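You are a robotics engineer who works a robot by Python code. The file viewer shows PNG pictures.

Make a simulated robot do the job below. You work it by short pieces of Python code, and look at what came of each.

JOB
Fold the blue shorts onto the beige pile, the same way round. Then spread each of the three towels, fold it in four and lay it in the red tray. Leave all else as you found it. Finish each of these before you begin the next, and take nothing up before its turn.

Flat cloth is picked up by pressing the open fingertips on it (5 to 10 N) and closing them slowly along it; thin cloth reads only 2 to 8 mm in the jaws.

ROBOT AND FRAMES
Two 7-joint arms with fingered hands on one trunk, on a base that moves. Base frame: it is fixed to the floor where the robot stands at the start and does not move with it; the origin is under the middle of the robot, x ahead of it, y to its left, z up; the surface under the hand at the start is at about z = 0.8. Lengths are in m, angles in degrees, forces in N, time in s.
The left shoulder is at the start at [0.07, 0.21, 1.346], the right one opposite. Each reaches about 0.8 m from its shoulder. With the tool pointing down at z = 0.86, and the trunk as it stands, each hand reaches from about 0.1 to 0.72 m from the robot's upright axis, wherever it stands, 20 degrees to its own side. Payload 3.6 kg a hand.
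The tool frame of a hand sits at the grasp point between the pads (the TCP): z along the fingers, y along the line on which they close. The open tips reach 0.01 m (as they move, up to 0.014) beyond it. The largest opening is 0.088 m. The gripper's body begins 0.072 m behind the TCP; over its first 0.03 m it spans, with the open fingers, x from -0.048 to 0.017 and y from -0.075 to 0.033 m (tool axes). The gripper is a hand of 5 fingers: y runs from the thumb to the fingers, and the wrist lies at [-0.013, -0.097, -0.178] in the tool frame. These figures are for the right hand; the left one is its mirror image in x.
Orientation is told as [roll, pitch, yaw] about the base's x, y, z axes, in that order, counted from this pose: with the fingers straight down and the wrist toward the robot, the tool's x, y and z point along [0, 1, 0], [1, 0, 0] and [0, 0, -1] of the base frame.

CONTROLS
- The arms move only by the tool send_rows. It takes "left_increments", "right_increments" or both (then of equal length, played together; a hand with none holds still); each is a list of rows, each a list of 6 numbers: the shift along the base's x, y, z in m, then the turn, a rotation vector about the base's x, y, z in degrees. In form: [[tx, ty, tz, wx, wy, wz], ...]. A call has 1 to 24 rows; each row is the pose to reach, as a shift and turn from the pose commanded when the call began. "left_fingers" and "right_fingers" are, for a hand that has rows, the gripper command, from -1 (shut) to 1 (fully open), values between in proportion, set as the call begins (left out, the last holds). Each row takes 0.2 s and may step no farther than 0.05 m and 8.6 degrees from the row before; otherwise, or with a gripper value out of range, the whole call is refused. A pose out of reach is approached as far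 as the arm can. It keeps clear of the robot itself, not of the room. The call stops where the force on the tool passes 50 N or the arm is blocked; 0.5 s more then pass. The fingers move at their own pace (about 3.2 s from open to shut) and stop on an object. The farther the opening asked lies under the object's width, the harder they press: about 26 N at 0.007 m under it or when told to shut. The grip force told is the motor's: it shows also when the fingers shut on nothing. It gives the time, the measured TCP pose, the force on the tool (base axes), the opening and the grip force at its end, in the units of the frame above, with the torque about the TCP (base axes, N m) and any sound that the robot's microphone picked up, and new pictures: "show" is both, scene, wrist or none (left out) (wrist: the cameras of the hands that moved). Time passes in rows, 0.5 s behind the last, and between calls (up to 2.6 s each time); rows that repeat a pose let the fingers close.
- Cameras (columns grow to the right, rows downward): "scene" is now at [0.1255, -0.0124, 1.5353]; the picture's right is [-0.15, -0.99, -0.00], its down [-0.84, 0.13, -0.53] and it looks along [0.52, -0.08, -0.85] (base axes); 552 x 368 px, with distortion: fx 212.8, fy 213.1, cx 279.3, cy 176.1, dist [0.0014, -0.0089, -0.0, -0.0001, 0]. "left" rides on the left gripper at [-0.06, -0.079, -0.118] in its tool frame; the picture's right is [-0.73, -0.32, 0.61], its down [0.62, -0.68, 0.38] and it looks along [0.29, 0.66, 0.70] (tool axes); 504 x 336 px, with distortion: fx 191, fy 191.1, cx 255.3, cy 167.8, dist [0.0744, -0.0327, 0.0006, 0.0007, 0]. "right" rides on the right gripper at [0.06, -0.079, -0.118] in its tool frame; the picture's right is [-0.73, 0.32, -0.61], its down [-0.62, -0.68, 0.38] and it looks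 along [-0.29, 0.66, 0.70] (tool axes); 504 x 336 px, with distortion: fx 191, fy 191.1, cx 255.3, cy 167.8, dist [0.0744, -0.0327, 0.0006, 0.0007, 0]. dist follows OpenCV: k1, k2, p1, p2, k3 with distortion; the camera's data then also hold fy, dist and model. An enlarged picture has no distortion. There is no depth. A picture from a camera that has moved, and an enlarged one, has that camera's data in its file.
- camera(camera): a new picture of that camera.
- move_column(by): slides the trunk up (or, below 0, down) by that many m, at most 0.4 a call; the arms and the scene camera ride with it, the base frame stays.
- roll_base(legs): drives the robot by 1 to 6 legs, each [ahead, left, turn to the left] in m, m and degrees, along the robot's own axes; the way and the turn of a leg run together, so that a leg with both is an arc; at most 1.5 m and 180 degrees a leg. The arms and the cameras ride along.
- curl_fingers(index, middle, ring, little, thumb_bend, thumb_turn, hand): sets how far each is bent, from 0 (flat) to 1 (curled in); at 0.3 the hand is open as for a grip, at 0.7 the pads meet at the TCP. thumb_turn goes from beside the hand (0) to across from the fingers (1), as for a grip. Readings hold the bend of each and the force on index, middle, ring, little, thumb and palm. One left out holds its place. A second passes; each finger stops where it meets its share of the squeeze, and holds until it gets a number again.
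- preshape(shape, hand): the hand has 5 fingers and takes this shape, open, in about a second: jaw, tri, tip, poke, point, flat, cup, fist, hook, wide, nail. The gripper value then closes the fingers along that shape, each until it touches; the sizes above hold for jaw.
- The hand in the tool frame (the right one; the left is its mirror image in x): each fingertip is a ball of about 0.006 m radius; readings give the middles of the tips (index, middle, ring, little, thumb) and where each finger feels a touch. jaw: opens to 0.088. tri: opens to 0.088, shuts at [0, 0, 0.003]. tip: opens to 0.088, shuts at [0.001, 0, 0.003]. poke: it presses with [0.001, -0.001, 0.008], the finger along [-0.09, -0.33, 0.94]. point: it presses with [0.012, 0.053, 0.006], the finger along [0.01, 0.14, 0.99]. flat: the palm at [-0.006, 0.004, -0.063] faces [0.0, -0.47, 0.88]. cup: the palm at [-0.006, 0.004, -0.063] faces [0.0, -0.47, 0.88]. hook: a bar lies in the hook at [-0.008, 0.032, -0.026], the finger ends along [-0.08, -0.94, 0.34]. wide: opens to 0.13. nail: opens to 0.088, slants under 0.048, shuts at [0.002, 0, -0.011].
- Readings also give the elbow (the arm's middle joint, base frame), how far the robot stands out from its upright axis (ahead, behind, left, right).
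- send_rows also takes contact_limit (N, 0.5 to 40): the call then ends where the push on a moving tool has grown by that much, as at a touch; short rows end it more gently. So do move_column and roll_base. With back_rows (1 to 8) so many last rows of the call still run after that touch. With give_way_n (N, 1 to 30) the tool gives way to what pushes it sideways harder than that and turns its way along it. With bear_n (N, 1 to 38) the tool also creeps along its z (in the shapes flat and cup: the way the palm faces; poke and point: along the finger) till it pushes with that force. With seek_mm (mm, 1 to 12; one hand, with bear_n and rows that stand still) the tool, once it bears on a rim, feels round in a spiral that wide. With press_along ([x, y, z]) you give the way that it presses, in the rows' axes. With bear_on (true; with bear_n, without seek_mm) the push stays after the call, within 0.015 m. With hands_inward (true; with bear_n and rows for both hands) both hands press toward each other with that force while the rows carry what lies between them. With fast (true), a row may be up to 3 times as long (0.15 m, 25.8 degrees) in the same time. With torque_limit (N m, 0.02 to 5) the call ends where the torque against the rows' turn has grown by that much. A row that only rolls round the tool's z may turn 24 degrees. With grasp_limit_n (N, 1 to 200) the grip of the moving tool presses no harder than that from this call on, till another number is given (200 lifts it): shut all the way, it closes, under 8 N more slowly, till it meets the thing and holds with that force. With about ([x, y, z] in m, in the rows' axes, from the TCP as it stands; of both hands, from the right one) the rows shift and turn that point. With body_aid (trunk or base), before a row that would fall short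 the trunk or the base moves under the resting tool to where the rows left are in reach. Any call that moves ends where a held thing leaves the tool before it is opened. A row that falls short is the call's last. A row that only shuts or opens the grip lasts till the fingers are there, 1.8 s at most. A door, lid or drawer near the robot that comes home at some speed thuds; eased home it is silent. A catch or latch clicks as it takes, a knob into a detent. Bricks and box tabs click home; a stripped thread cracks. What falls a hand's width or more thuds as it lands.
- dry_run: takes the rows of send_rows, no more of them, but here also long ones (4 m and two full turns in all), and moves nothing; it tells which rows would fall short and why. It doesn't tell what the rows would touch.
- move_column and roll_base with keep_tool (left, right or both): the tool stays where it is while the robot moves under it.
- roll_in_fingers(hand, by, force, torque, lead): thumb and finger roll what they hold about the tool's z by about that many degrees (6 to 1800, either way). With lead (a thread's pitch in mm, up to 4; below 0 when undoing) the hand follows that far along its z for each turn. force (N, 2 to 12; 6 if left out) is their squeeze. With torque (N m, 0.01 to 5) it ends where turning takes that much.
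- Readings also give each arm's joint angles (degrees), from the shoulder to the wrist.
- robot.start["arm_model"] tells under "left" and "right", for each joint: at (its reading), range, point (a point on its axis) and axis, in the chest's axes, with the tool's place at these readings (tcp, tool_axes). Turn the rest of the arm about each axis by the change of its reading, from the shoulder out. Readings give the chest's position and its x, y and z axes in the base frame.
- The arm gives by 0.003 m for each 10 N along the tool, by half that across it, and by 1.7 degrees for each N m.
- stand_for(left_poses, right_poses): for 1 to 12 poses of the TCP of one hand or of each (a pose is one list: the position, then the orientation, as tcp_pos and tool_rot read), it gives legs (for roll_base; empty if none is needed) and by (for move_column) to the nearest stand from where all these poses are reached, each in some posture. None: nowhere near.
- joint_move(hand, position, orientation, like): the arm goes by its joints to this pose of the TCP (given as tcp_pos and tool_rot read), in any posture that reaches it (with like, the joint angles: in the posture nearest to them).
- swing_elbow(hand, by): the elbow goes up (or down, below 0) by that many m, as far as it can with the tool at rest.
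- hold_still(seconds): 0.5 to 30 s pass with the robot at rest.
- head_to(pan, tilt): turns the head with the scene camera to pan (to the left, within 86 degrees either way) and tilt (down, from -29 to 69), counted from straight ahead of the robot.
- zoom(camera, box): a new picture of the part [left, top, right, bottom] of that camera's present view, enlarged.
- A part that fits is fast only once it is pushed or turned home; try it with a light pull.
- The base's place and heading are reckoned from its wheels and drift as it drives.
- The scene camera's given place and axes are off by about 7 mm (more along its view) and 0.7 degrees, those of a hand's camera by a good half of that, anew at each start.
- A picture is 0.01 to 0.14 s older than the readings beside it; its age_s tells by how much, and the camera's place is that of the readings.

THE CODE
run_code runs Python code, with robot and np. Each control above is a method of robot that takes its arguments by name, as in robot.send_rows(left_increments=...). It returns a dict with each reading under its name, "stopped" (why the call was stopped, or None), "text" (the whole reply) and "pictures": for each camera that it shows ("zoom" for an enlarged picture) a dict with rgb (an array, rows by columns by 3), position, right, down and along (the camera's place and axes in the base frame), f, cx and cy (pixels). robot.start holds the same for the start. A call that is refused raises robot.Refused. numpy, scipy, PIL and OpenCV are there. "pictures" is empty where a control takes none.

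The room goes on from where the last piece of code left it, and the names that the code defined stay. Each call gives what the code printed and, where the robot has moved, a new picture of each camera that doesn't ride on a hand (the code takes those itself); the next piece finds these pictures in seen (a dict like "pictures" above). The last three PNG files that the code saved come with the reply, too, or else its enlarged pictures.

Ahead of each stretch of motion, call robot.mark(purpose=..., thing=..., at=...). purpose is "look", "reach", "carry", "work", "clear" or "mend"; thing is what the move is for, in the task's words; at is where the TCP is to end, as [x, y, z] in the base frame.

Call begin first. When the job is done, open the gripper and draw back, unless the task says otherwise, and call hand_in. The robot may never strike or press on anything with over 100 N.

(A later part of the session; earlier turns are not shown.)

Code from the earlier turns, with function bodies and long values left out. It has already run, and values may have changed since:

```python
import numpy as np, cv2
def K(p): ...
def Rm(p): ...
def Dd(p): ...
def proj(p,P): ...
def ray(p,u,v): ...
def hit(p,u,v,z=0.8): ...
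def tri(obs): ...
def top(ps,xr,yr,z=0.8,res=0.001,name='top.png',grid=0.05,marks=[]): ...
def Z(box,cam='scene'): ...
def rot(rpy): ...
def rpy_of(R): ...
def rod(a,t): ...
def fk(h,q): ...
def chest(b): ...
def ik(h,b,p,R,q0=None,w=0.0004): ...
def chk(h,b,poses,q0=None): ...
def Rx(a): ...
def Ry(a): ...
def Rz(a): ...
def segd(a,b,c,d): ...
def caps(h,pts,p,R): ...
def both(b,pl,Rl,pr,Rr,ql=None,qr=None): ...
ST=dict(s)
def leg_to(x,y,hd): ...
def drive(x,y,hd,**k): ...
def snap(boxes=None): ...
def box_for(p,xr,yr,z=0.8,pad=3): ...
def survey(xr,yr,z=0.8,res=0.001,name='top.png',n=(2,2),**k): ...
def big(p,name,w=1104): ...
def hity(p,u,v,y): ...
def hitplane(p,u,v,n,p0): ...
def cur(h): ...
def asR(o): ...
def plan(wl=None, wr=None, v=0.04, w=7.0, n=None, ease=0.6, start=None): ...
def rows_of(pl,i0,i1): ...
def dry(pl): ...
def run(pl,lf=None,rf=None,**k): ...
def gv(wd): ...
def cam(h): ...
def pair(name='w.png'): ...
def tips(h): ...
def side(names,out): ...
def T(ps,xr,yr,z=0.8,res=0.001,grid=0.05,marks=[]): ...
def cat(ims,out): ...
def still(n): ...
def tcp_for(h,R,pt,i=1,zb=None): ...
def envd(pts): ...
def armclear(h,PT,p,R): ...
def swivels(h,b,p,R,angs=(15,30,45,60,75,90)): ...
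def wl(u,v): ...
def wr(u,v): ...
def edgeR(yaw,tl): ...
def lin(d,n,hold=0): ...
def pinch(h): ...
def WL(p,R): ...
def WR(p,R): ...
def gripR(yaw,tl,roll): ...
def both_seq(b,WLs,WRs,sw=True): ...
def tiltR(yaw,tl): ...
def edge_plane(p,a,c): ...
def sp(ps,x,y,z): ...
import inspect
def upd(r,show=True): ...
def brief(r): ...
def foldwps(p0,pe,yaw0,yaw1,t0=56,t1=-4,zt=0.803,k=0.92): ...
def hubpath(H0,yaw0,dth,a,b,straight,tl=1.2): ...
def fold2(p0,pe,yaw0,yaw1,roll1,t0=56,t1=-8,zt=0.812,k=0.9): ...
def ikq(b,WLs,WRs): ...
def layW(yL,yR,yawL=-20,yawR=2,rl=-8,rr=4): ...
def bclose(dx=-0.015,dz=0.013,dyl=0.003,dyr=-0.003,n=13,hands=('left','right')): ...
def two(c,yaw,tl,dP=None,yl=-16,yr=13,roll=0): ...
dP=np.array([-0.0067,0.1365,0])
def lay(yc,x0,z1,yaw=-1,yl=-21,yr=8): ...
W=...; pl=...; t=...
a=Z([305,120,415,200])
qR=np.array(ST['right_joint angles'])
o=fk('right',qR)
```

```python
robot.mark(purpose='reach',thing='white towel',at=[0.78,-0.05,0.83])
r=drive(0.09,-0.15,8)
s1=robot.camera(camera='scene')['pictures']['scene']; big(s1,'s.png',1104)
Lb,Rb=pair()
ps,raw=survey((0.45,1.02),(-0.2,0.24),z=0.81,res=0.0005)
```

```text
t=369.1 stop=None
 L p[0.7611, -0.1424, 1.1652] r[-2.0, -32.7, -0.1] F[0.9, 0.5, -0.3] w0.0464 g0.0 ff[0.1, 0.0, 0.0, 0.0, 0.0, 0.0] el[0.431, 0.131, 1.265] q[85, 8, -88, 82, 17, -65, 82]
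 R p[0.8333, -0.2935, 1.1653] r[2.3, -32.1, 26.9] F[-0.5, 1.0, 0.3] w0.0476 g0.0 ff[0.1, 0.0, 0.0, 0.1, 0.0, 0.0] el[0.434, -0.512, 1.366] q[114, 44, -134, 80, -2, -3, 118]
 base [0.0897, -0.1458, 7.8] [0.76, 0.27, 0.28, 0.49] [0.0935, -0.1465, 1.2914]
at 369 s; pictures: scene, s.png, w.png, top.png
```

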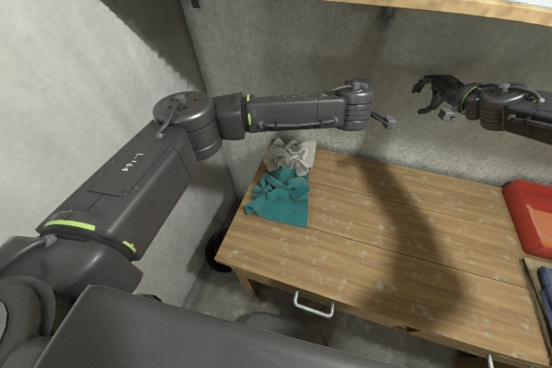

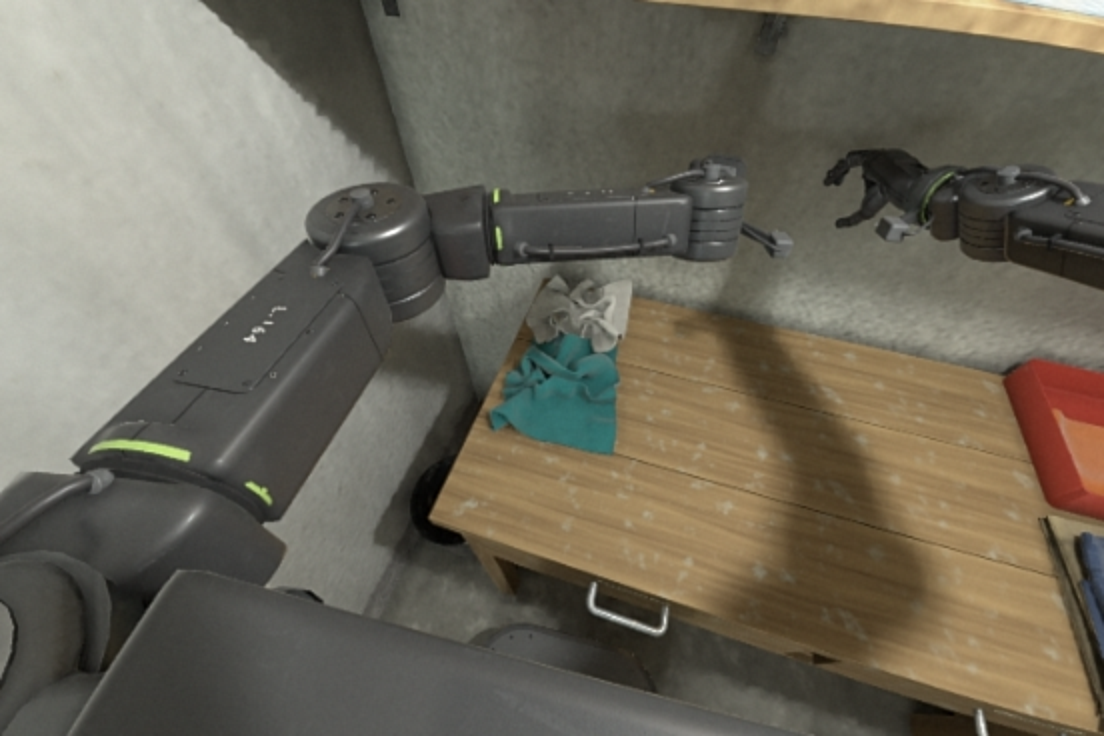

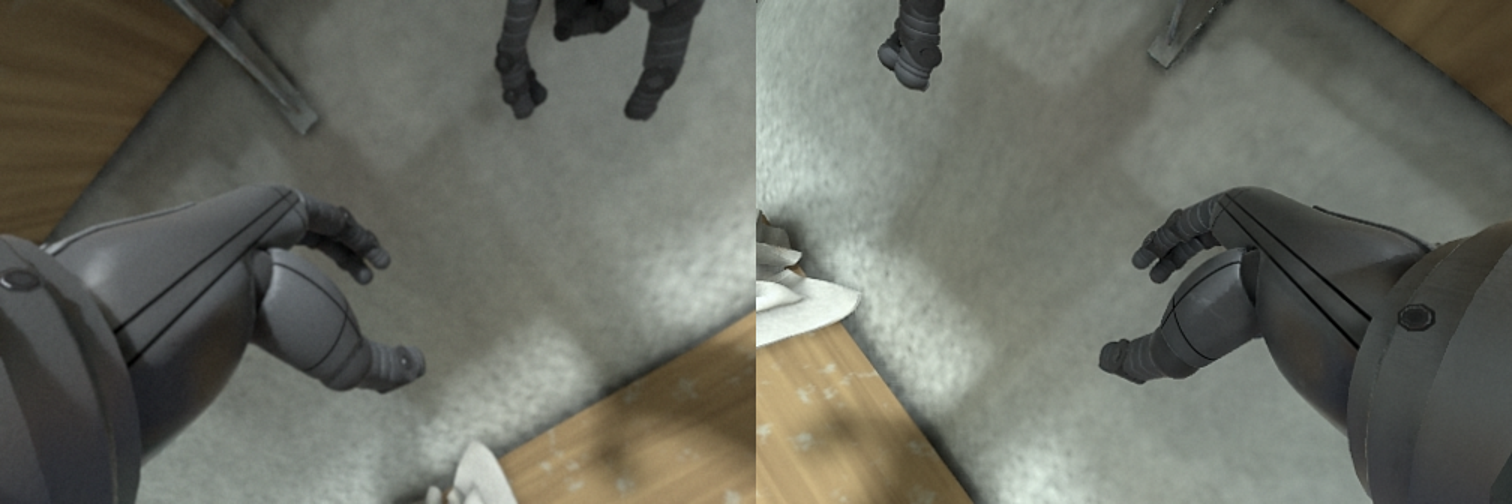

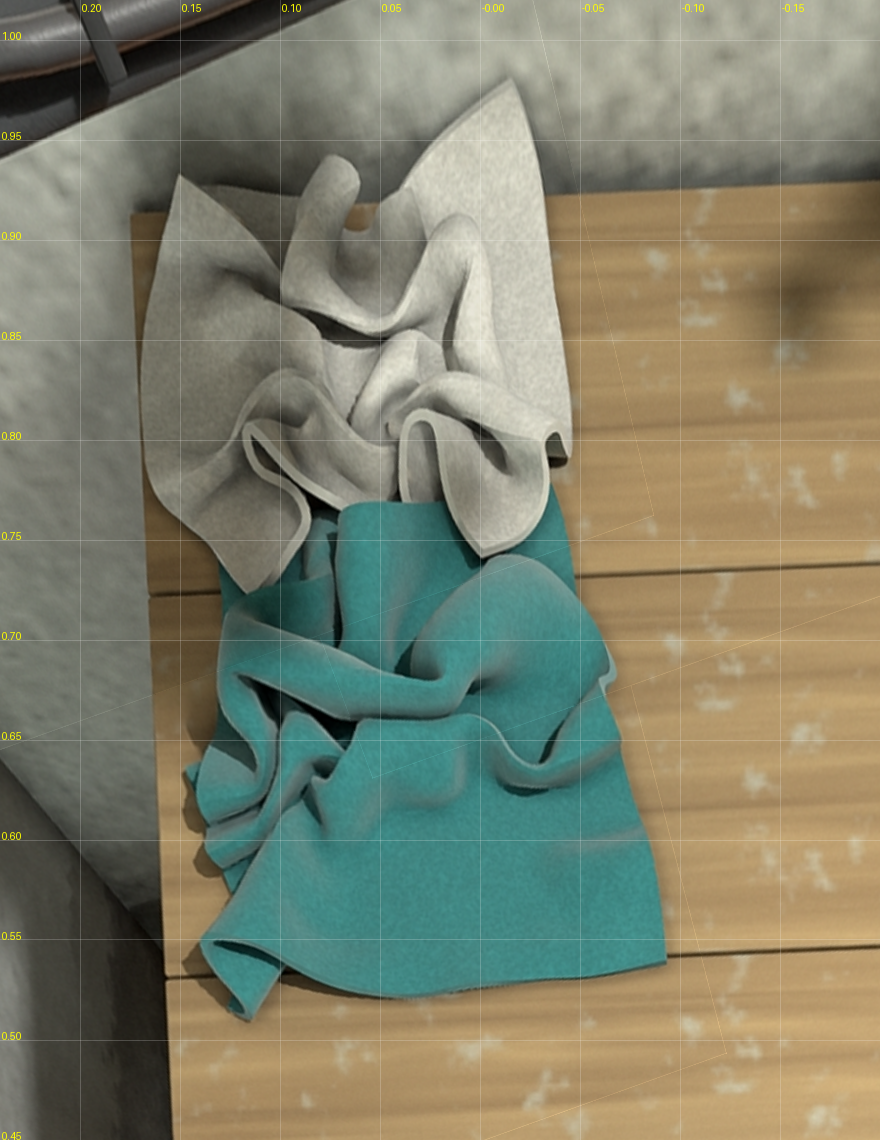

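```python
b=(0.095,-0.15,-15,1.291)
pS=np.array([0.50,-0.55,1.05]); RS=edgeR(-5,38)
o=ik('right',b,pS,RS,q0=np.array([5,15,-15,115,0,-50,10.]))
print(o)
qS=np.array(o[0]) if np.size(o[0])==7 else None
qR=np.array(ST['right_joint angles'])
Rc=Rz(-15)
for f in np.linspace(0,1,7):
    t_,ax,pts=fk('right',qR+(qS-qR)*f); c=np.array([b[0],b[1],b[3]])
    print(np.round(c+Rc@t_,2),np.round(c+Rc@pts[3],2))
HP=[(np.array(p),edgeR(y,0)) for p,y in [((0.865,-0.021,0.814),7),((0.85,-0.12,0.814),-15),((0.78,-0.23,0.814),-45),((0.68,-0.31,0.814),-68),((0.56,-0.35,0.814),-80)]]
both_seq((0.095,-0.15,-15,1.2),HP,[(pS-[0,0,0.09],RS)]*5,sw=False)
```

```text
(array([-13.5129,  35.1449,   7.3755, 128.5673,  27.3888, -37.5754,  11.2765]), np.float64(2.7144789901609372e-05), np.float64(0.011222045966446322), array([[ 0.1274, -0.3078,  1.2914],
       [ 0.1098, -0.3735,  1.2915],
       [ 0.0792, -0.4201,  1.2183],
       [ 0.0347, -0.5395,  1.0431],
       [ 0.1302, -0.5539,  1.0567],
       [ 0.3139, -0.5463,  1.1305],
       [ 0.3668, -0.551 ,  1.1163]]))
[ 0.72 -0.57  1.17] [ 0.27 -0.62  1.37]
[ 0.71 -0.43  1.11] [ 0.29 -0.61  1.29]
[ 0.69 -0.34  1.1 ] [ 0.29 -0.61  1.21]
[ 0.66 -0.32  1.1 ] [ 0.26 -0.59  1.14]
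[ 0.63 -0.36  1.1 ] [ 0.2  -0.58  1.08]
[ 0.58 -0.45  1.08] [ 0.12 -0.56  1.05]
[ 0.5  -0.55  1.05] [ 0.03 -0.54  1.04]
L 0.000 0.0 [ 65  25 -76  34  48 -43  45] [0.5  0.06 1.08] | R 0.000 0.0 [ 103   80 -140  129  -34  -43  118] [ 0.11 -0.68  1.2 ] clear 0.301
L 0.000 0.0 [ 65  18 -74  32  58 -39  21] [0.5  0.03 1.08] | R 0.000 0.0 [ 103   80 -140  129  -34  -43  118] [ 0.11 -0.68  1.2 ] clear 0.301
L 0.000 0.0 [ 63  16 -74  45  68 -40  -3] [0.5  0.02 1.07] | R 0.000 0.0 [ 103   80 -140  129  -34  -43  118] [ 0.11 -0.68  1.2 ] clear 0.301
L 0.000 0.0 [ 60  16 -78  61  70 -43 -12] [0.49 0.02 1.06] | R 0.000 0.0 [ 103   80 -140  129  -34  -43  118] [ 0.11 -0.68  1.2 ] clear 0.242
L 0.000 0.0 [ 57  17 -82  82  59 -47   0] [0.48 0.03 1.04] | R 0.000 0.0 [ 103   80 -140  129  -34  -43  118] [ 0.11 -0.68  1.2 ] clear 0.154
at 369 s; pictures: none, as the robot has not moved
```

```python
r=drive(0.095,-0.15,-15,keep_tool='left')
print(cur('left')[0],ST['robot x, y, heading'])
if r['stopped'] is None and cur('left')[0][1]>-0.2:
    o=ik('right',(0.095,-0.15,-15,1.291),np.array([0.52,-0.56,1.07]),edgeR(-5,38),q0=np.array([5,15,-15,115,0,-50,10.]))
    qS=o[0]; qR=np.array(ST['right_joint angles']); qL=np.array(ST['left_joint angles'])
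    for f in np.linspace(0,1,7):
        t_,ax,pts=fk('right',qR+(qS-qR)*f); c=np.array([0.095,-0.15,1.291])
        print(np.round(c+Rz(-15)@t_,2),np.round(c+Rz(-15)@pts[3],2))
    pl=plan(wl=[((0.86,-0.025,1.0),edgeR(5,6))],v=0.04); dry(pl)
```

```text
t=372.8 stop=None
 L p[0.7608, -0.1391, 1.1651] r[-2.1, -32.9, 0.0] F[0.1, 0.1, 0.4] w0.0464 g0.0 ff[0.0, 0.1, 0.0, 0.0, 0.0, 0.0] el[0.495, 0.162, 1.263] q[83, 44, -86, 108, 15, -78, 87]
 R p[0.725, -0.5706, 1.1657] r[2.2, -32.0, 4.5] F[0.2, 1.4, 0.9] w0.0476 g0.1 ff[0.0, 0.0, 0.1, 0.1, 0.0, 0.0] el[0.272, -0.621, 1.366] q[113, 44, -134, 80, -2, -3, 118]
 base [0.0907, -0.1507, -14.6] [0.76, 0.27, 0.47, 0.49] [0.0977, -0.1511, 1.2913]
[ 0.7608 -0.1391  1.1651] [0.0907, -0.1507, -14.6]
[ 0.72 -0.57  1.17] [ 0.27 -0.62  1.37]
[ 0.72 -0.44  1.12] [ 0.29 -0.61  1.3 ]
[ 0.7  -0.35  1.11] [ 0.29 -0.61  1.22]
[ 0.67 -0.33  1.12] [ 0.26 -0.6   1.15]
[ 0.65 -0.38  1.12] [ 0.21 -0.58  1.09]
[ 0.6  -0.46  1.1 ] [ 0.14 -0.56  1.05]
[ 0.52 -0.56  1.07] [ 0.06 -0.54  1.04]
dry N=7: every row is in reach
at 373 s; pictures: scene
```

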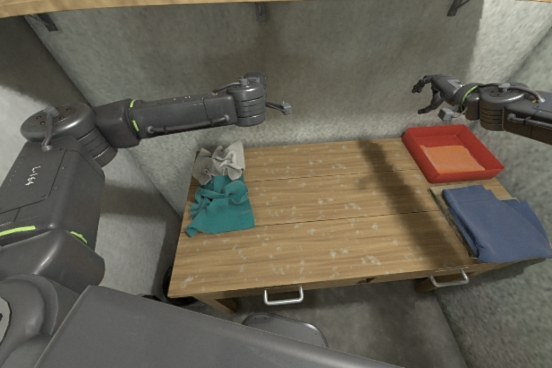

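```python
robot.mark(purpose='reach',thing='white towel, flat right edge',at=[0.865,-0.021,0.815])
pl=plan(wl=[((0.86,-0.025,1.0),edgeR(5,6))],v=0.04)
r=run(pl,lf=gv(0.06))
r=robot.joint_move(hand='right',position=[0.52,-0.56,1.07],orientation=list(map(float,rpy_of(edgeR(-5,38)))),like=[float(x) for x in qS]); upd(r)
r=robot.move_column(by=-0.09); upd(r)
Lb,Rb=pair()
ps,raw=survey((0.6,1.02),(-0.2,0.24),z=0.805,res=0.0005)
```

```text
t=375.4 stop=None
 L p[0.8602, -0.0256, 0.9997] r[0.0, -6.2, 5.0] F[-0.4, 0.0, 0.4] w0.0592 g0.1 ff[0.1, 0.0, 0.0, 0.0, 0.0, 0.1] el[0.499, 0.134, 1.227] q[75, 38, -87, 62, 45, -51, 60]
 R p[0.7252, -0.5702, 1.1658] r[2.2, -32.0, 4.5] F[-0.5, 1.5, 0.5] w0.0476 g0.0 ff[0.0, 0.0, 0.1, 0.0, 0.0, 0.1] el[0.272, -0.621, 1.366] q[113, 44, -134, 80, -2, -3, 118]
  more: {"left joints allow a turn about the tool's z of": [30.0, -50.0]}
t=379.6 stop=None
 L p[0.8602, -0.0262, 0.9997] r[0.0, -6.2, 5.0] F[-0.4, -0.2, 0.0] w0.0592 g0.1 ff[0.0, 0.0, 0.0, 0.0, 0.1, 0.1] el[0.5, 0.1319, 1.226] q[75, 38, -87, 61, 45, -51, 60]
 R p[0.5196, -0.5603, 1.0697] r[-0.1, -38.0, -4.8] F[-0.3, 1.5, 1.5] w0.0476 g0.1 ff[0.1, 0.1, 0.1, 0.1, 0.0, 0.0] el[0.049, -0.584, 1.077] q[-9, 46, 3, 126, 24, -36, 24]
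t=381.4 stop=None
 L p[0.8601, -0.0262, 0.9106] r[0.0, -6.2, 5.0] F[0.2, 0.4, 0.3] w0.0592 g0.1 ff[0.1, 0.1, 0.0, 0.0, 0.0, 0.0] el[0.501, 0.132, 1.14] q[76, 38, -89, 61, 46, -51, 61]
 R p[0.5199, -0.5604, 0.9801] r[-0.2, -38.0, -4.8] F[-0.4, 1.6, 0.8] w0.0476 g0.2 ff[0.0, 0.0, 0.0, 0.0, 0.0, 0.0] el[0.05, -0.584, 0.987] q[-8, 46, 3, 126, 24, -37, 24]
at 381 s; pictures: scene, w.png, top.png
```

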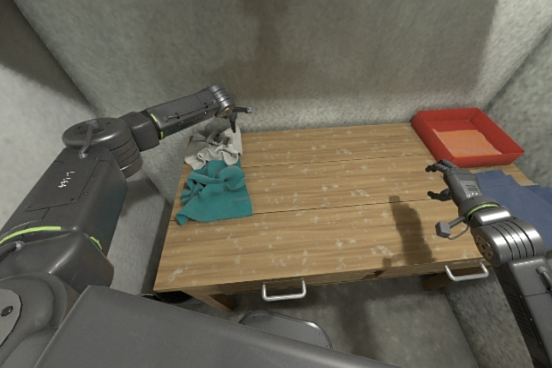

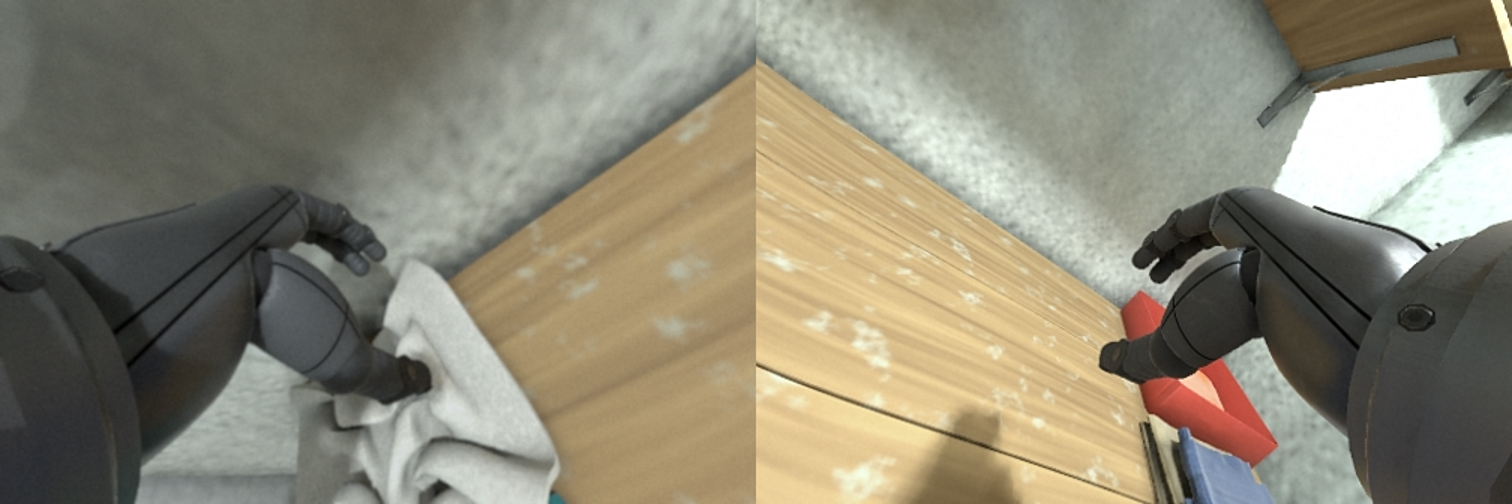

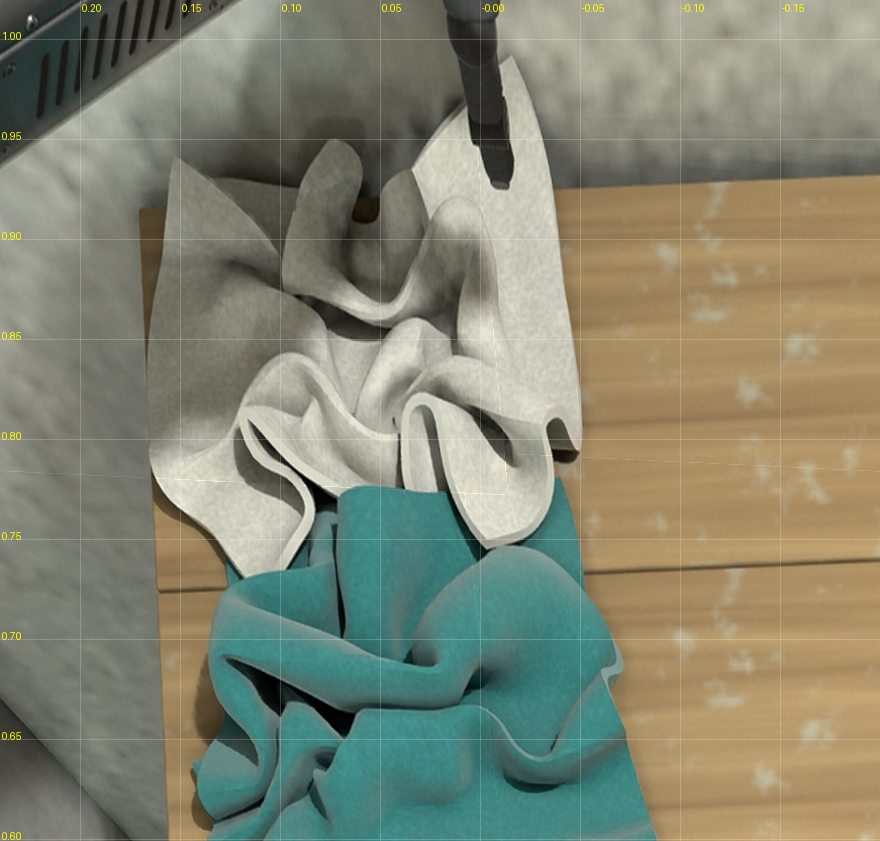

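```python
a=Z([200,125,260,175]); big(a,'z.png',1104)
b_=Z([190,160,400,336],'left'); big(b_,'z2.png',1104)
for u,v in [(447,283),(500,355),(545,425),(560,465)]:
    print(np.round(hit(Lb,u/1.5,v/1.5,0.804),3))
```

```text
[ 0.929 -0.028  0.804]
[ 0.853 -0.041  0.804]
[ 0.808 -0.046  0.804]
[ 0.79  -0.042  0.804]
at 381 s; pictures: z.png, z2.png
```

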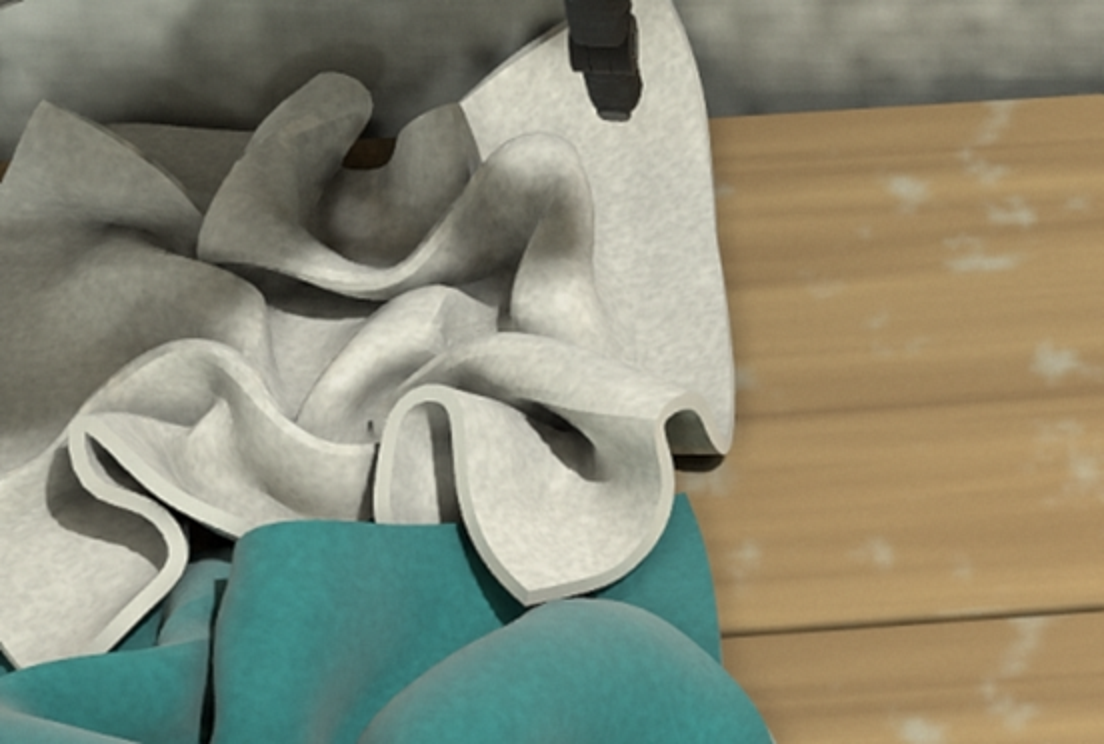

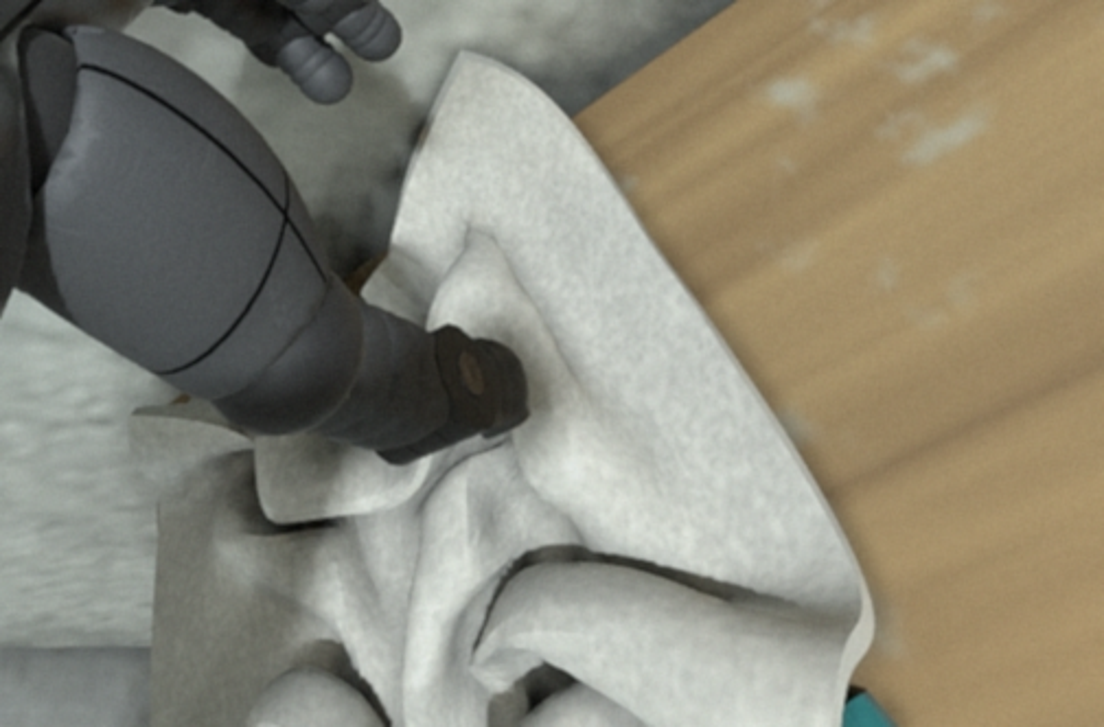

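```python
pl=plan(wl=[((0.871,-0.019,0.82),edgeR(8,0.5))],v=0.03)
t=dry(pl)
if 'every row' in t:
    r=run(pl)
    r=robot.send_rows(left_increments=still(4),bear_n=5); upd(r)
    Lb,Rb=pair()
    p0,R0=cur('left')
    robot.mark(purpose='work',thing='white towel: draw it out to the free table',at=[0.60,-0.35,0.81])
    HP=[(np.array([x,y,p0[2]]),edgeR(yw,0.5)) for x,y,yw in [(0.858,-0.09,-4),(0.83,-0.17,-22),(0.775,-0.255,-46),(0.69,-0.32,-68),(0.60,-0.35,-80)]]
    pl=plan(wl=HP,v=0.028,w=6)
    t=dry(pl)
```

```text
dry N=4: every row is in reach
t=383.3 stop=None
 L p[0.8714, -0.0189, 0.8193] r[-0.2, -0.5, 8.2] F[-0.1, -0.4, 0.4] w0.0592 g0.1 ff[0.0, 0.0, 0.0, 0.0, 0.0, 0.0] el[0.504, 0.054, 1.096] q[68, 23, -85, 29, 56, -40, 46]
 R p[0.52, -0.56, 0.98] r[-0.2, -38.0, -4.8] F[-0.6, 0.8, 0.8] w0.0476 g0.2 ff[0.1, 0.1, 0.1, 0.0, 0.0, 0.0] el[0.05, -0.584, 0.986] q[-8, 46, 3, 126, 24, -37, 24]
  more: {"left joints allow a turn about the tool's z of": [10.0, -10.0]}
t=384.4 stop=None
 L p[0.8713, -0.0191, 0.8133] r[-0.2, -0.5, 8.2] F[-0.2, 0.1, 2.4] w0.0592 g0.0 ff[0.1, 0.0, 0.1, 0.0, 0.0, 0.0] el[0.503, 0.046, 1.092] q[68, 21, -84, 26, 56, -39, 44]
 R p[0.5197, -0.56, 0.98] r[-0.2, -38.0, -4.8] F[-0.3, 1.3, 1.2] w0.0476 g0.0 ff[0.0, 0.0, 0.1, 0.0, 0.1, 0.0] el[0.05, -0.584, 0.986] q[-8, 46, 3, 126, 24, -37, 24]
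  more: {'left_mean force': [-0.09, 0.11, 0.55], 'right_mean force': [-0.37, 1.3, 1.16], "left joints allow a turn about the tool's z of": [10.0, -10.0]}
dry N=20: every row is in reach
at 384 s; pictures: scene, w.png
```

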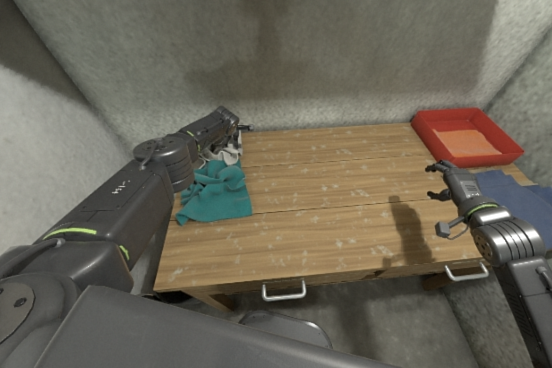

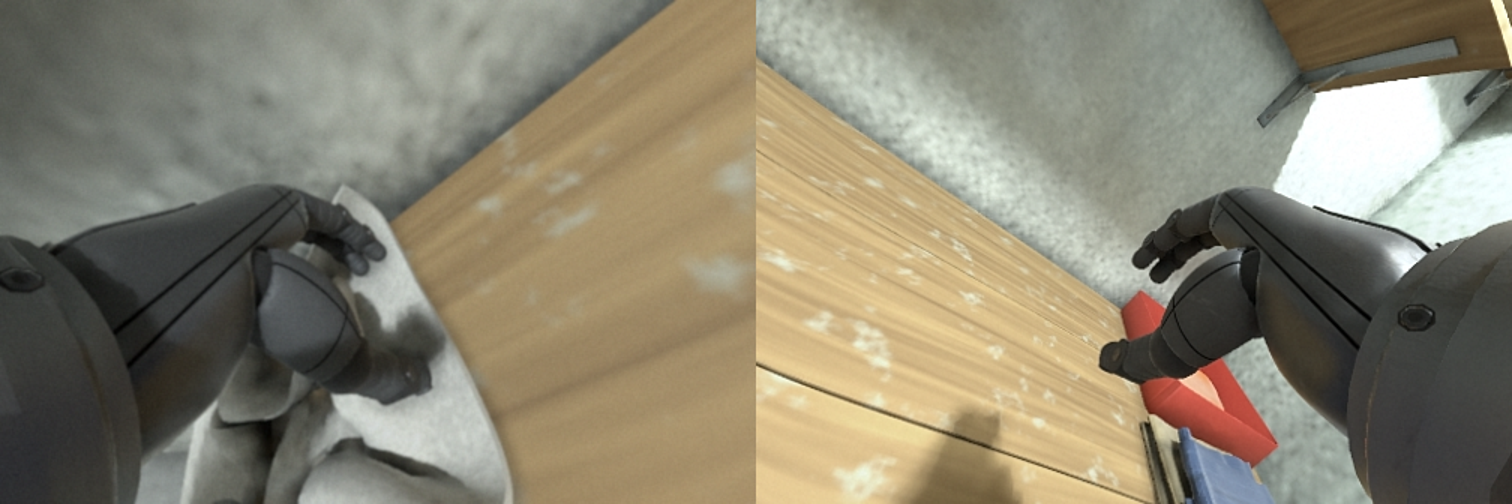

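```python
rows=still(2)+[list(x) for x in rows_of(pl,0,20)['left_increments']]
r=robot.send_rows(left_increments=rows,bear_n=5); upd(r)
Lb,Rb=pair()
ps,raw=survey((0.42,1.0),(-0.58,0.2),z=0.805,res=0.0007)
```

```text
t=389.3 stop=None
 L p[0.5999, -0.3503, 0.812] r[0.5, -0.5, -80.1] F[1.9, 0.5, 5.8] w0.0336 g0.2 ff[0.1, 0.0, 0.1, 0.0, 0.0, 0.0] el[0.479, 0.014, 1.045] q[58, 14, -80, 72, 66, -45, -11]
 R p[0.5196, -0.5604, 0.9799] r[-0.2, -38.0, -4.8] F[-0.5, 1.0, 1.8] w0.0476 g0.0 ff[0.0, 0.1, 0.0, 0.0, 0.1, 0.0] el[0.05, -0.584, 0.986] q[-8, 46, 3, 126, 24, -37, 24]
  more: {"left joints allow a turn about the tool's z of": [50.0, -70.0]}
at 390 s; pictures: scene, w.png, top.png
```

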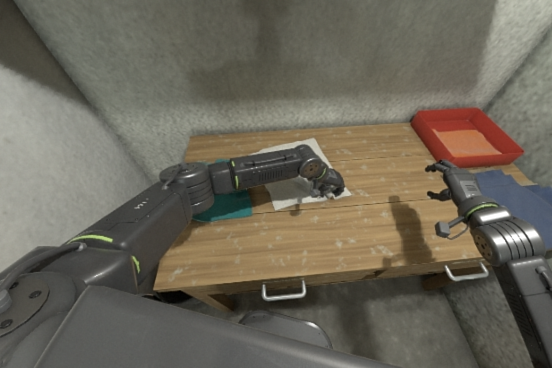

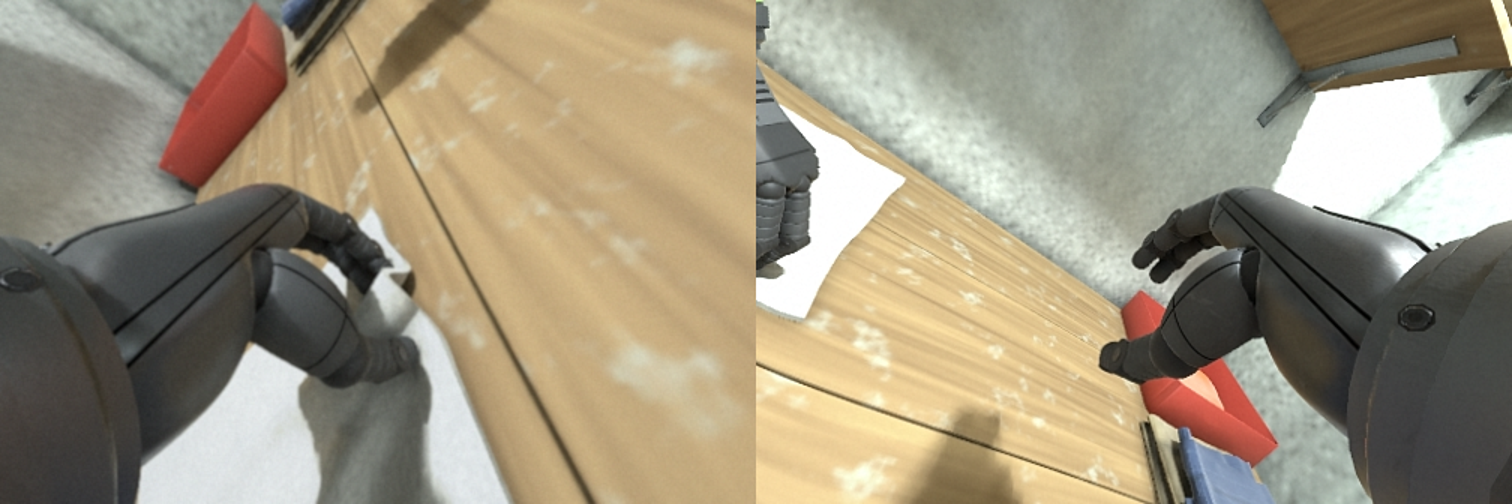

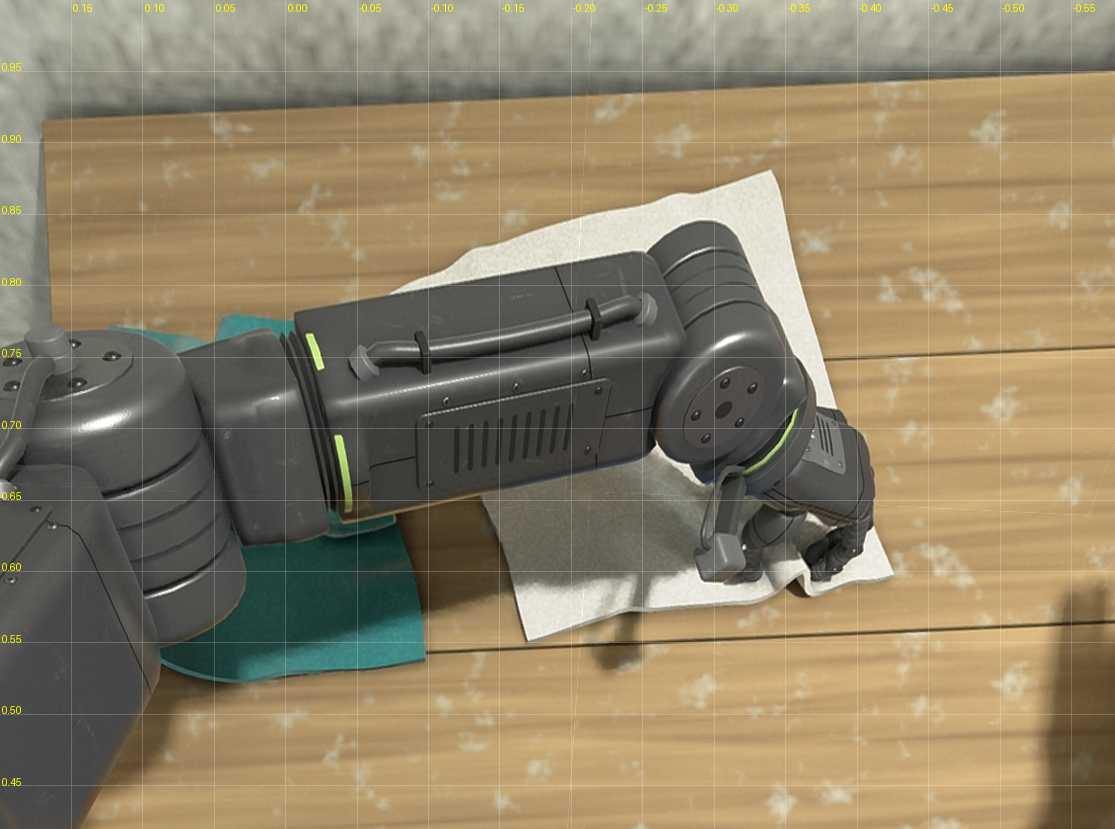

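```python
a=Z([240,125,350,175]); big(a,'z.png',1104)
b_=Z([0,50,130,230],'right'); big(b_,'z2.png',900)
print(ST['left_fingertips'],ST['left_bend'])
```

```text
[[-0.0066, 0.0209, 0.003], [0.0065, 0.0202, 0.0017], [0.0213, -0.0055, -0.0474], [0.0299, -0.0078, -0.0517], [0.0011, -0.0239, 0.0014]] [0.58, 0.58, 0.96, 0.97, 0.52, 1.0]
at 390 s; pictures: z.png, z2.png
```

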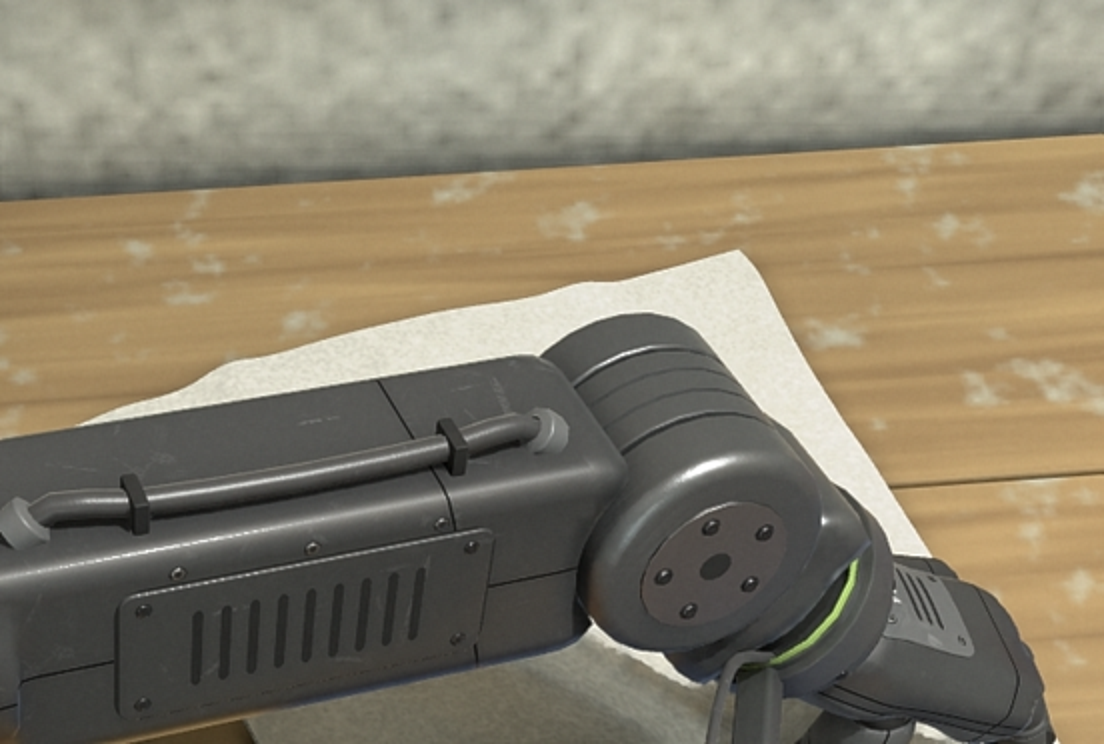

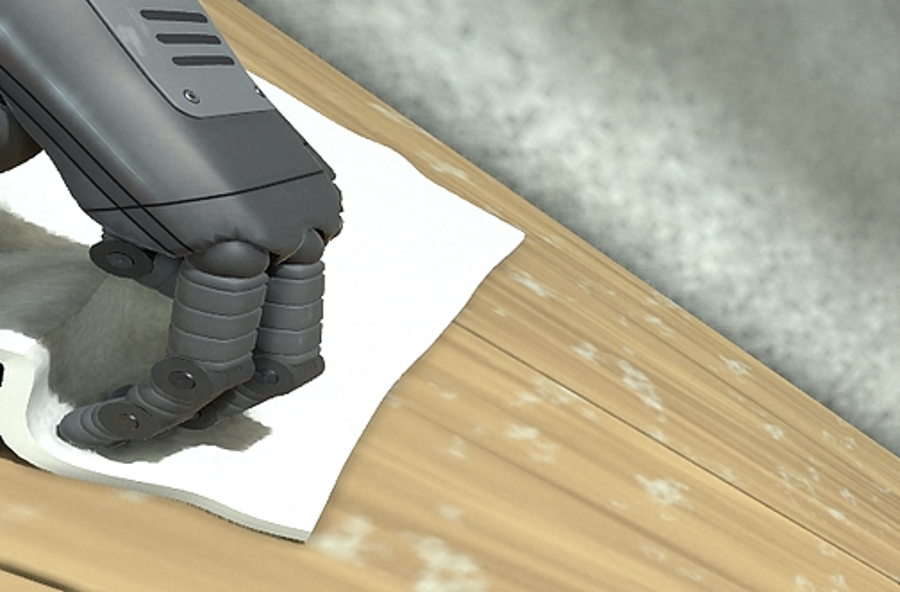

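```python
robot.mark(purpose='work',thing='white towel: spread it at the front of the table',at=[0.385,-0.375,0.812])
p0,R0=cur('left')
pl=plan(wl=[((0.50,-0.372,p0[2]),edgeR(-88,0.5)),((0.385,-0.376,p0[2]),edgeR(-89,0.5))],v=0.025)
t=dry(pl)
if 'every row' in t:
    r=run(pl,lf=gv(0.064),bear_n=4)
    Lb,Rb=pair()
    ps,raw=survey((0.3,0.8),(-0.58,0.0),z=0.805,res=0.0006)
```

```text
dry N=10: every row is in reach
t=392.2 stop=None
 L p[0.3842, -0.3769, 0.8127] r[-0.2, -0.5, -88.8] F[1.0, -0.8, 4.3] w0.0520 g0.6 ff[0.1, 0.0, 0.0, 0.0, 0.0, 0.0] el[0.439, 0.013, 0.992] q[46, 12, -86, 103, 37, -57, 17]
 R p[0.5198, -0.5606, 0.9798] r[-0.1, -38.0, -4.8] F[0.0, 1.0, 1.6] w0.0476 g0.0 ff[0.1, 0.1, 0.0, 0.0, 0.0, 0.0] el[0.051, -0.584, 0.986] q[-8, 46, 3, 126, 24, -37, 24]
  more: {"left joints allow a turn about the tool's z of": [110.0, -40.0]}
at 392 s; pictures: scene, w.png, top.png
```

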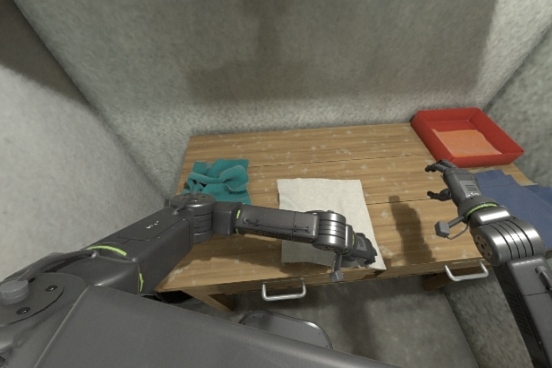

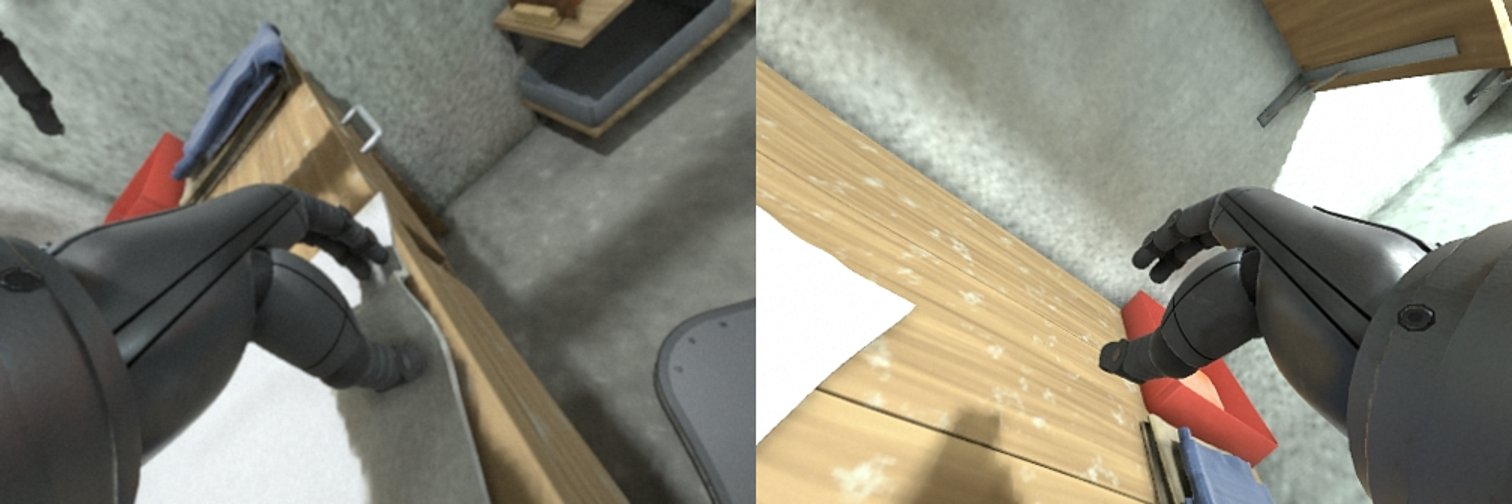

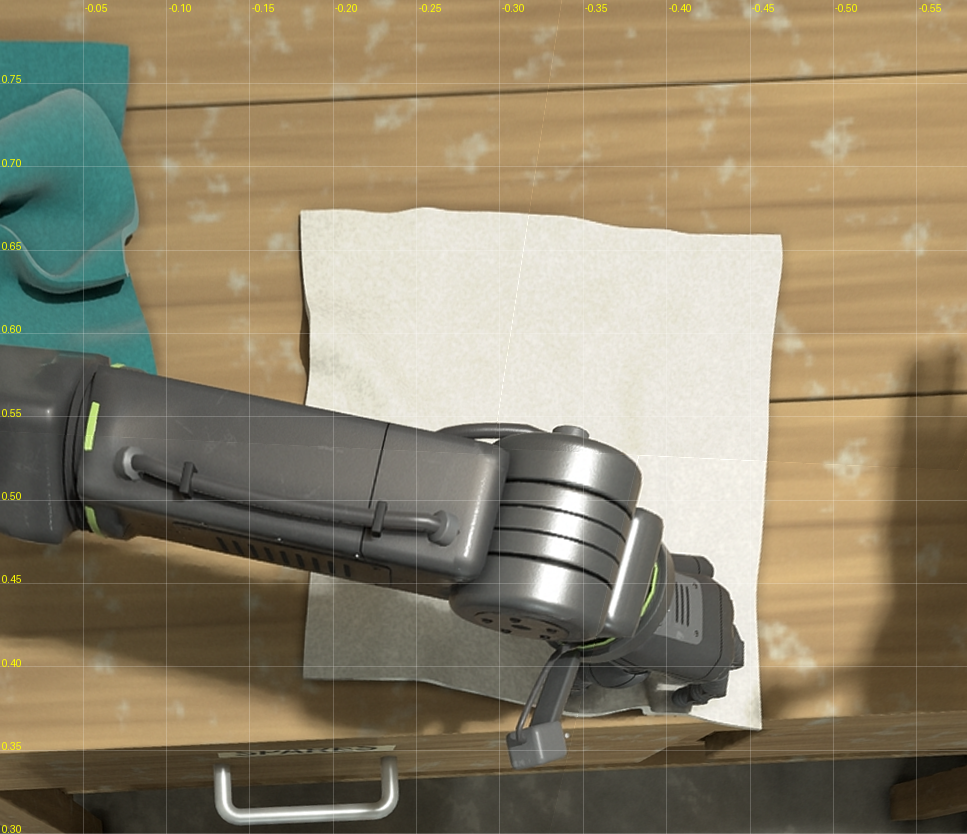

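```python
robot.mark(purpose='reach',thing='white towel, near corners',at=[0.385,-0.43,0.79])
pl=plan(wl=[((0.388,-0.372,0.845),edgeR(-84,2)),((0.43,-0.26,0.90),edgeR(-52,14)),((0.475,-0.138,0.90),edgeR(-24,24))],
        wr=[((0.50,-0.53,0.965),edgeR(-5,36)),((0.46,-0.47,0.93),edgeR(-6,30)),((0.425,-0.385,0.90),edgeR(-6,26))],v=0.04)
t=dry(pl)
if 'every row' in t:
    r=run(pl,lf=1,rf=1)
    r=drive(0.034,-0.325,0)
    Lb,Rb=pair()
    ps,raw=survey((0.3,0.8),(-0.58,0.0),z=0.805,res=0.0006)
```

```text
dry N=12: left hand would fall short: row 11, 12 (row 11: joint 4 at its end (1 is at the shoulder); short by 0.022 m and 5.0 degrees; the last pose is in reach with the trunk moved by 0.05 m; with body_aid the robot looks for a place from which the rows are in reach)
right hand would fall short: row 11, 12 (row 11: joint 4 at its end (1 is at the shoulder); short by 0.009 m and 0.0 degrees; the last pose is in reach with the trunk moved by 0.05 m; with body_aid the robot looks for a place from which the rows are in reach)
at 392 s; pictures: scene
```

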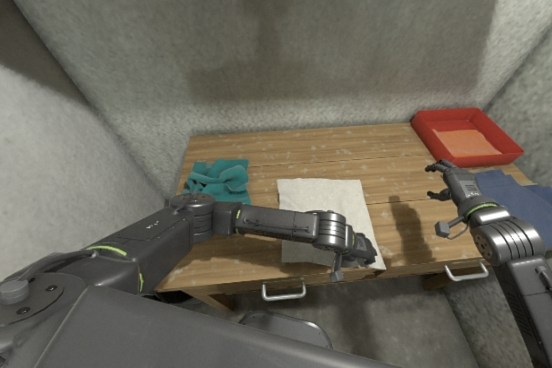

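```python
r=robot.move_column(by=0.06); upd(r)
pl=plan(wl=[((0.43,-0.26,0.895),edgeR(-52,14)),((0.485,-0.142,0.895),edgeR(-24,24))],
        wr=[((0.47,-0.48,0.96),edgeR(-6,30)),((0.435,-0.388,0.895),edgeR(-6,26))],v=0.04)
t=dry(pl)
if 'every row' in t:
    r=run(pl,lf=1,rf=1)
    r=drive(0.034,-0.325,0)
    Lb,Rb=pair()
    ps,raw=survey((0.3,0.8),(-0.58,0.0),z=0.805,res=0.0006)
```

```text
t=393.7 stop=None
 L p[0.3837, -0.3766, 0.8703] r[-0.3, -0.5, -88.8] F[-0.2, 0.1, -0.2] w0.0644 g0.1 ff[0.1, 0.0, 0.0, 0.0, 0.0, 0.1] el[0.439, 0.013, 1.052] q[46, 12, -86, 103, 37, -57, 17]
 R p[0.5193, -0.5613, 1.039] r[-0.1, -38.0, -4.8] F[0.2, 1.3, 0.6] w0.0476 g0.1 ff[0.0, 0.0, 0.1, 0.1, 0.1, 0.1] el[0.05, -0.584, 1.047] q[-8, 46, 3, 126, 24, -37, 24]
dry N=12: every row is in reach
t=397.2 stop=None
 L p[0.4856, -0.1413, 0.8947] r[0.2, -23.7, -24.3] F[0.9, -0.1, 0.1] w0.0840 g0.3 ff[0.0, 0.0, 0.1, 0.1, 0.0, 0.1] el[0.312, 0.226, 1.04] q[9, 48, -65, 133, -31, -67, 74]
 R p[0.4354, -0.3858, 0.8964] r[-0.1, -26.2, -5.8] F[-0.5, 0.8, 0.5] w0.0828 g0.2 ff[0.1, 0.0, 0.0, 0.0, 0.0, 0.0] el[-0.02, -0.419, 0.986] q[-27, 16, -16, 132, -13, -40, 21]
  more: {"left joints allow a turn about the tool's z of": [110.0, -60.0], "right joints allow a turn about the tool's z of": [20.0, -260.0]}
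t=399.1 stop=None
 L p[0.4134, -0.2183, 0.895] r[0.2, -23.7, -9.4] F[0.7, 0.4, 0.2] w0.0840 g0.1 ff[0.1, 0.0, 0.0, 0.0, 0.0, 0.0] el[0.151, 0.093, 1.04] q[9, 48, -65, 133, -30, -67, 74]
 R p[0.4277, -0.4683, 0.8961] r[0.2, -26.0, 9.0] F[-0.6, 1.1, 0.3] w0.0828 g0.1 ff[0.1, 0.0, 0.0, 0.0, 0.0, 0.0] el[-0.003, -0.617, 0.986] q[-27, 16, -16, 132, -12, -40, 22]
 base [0.0361, -0.3261, 0.1] [0.45, 0.27, 0.49, 0.36] [0.0373, -0.3277, 1.2617]
at 399 s; pictures: scene, w.png, top.png
```

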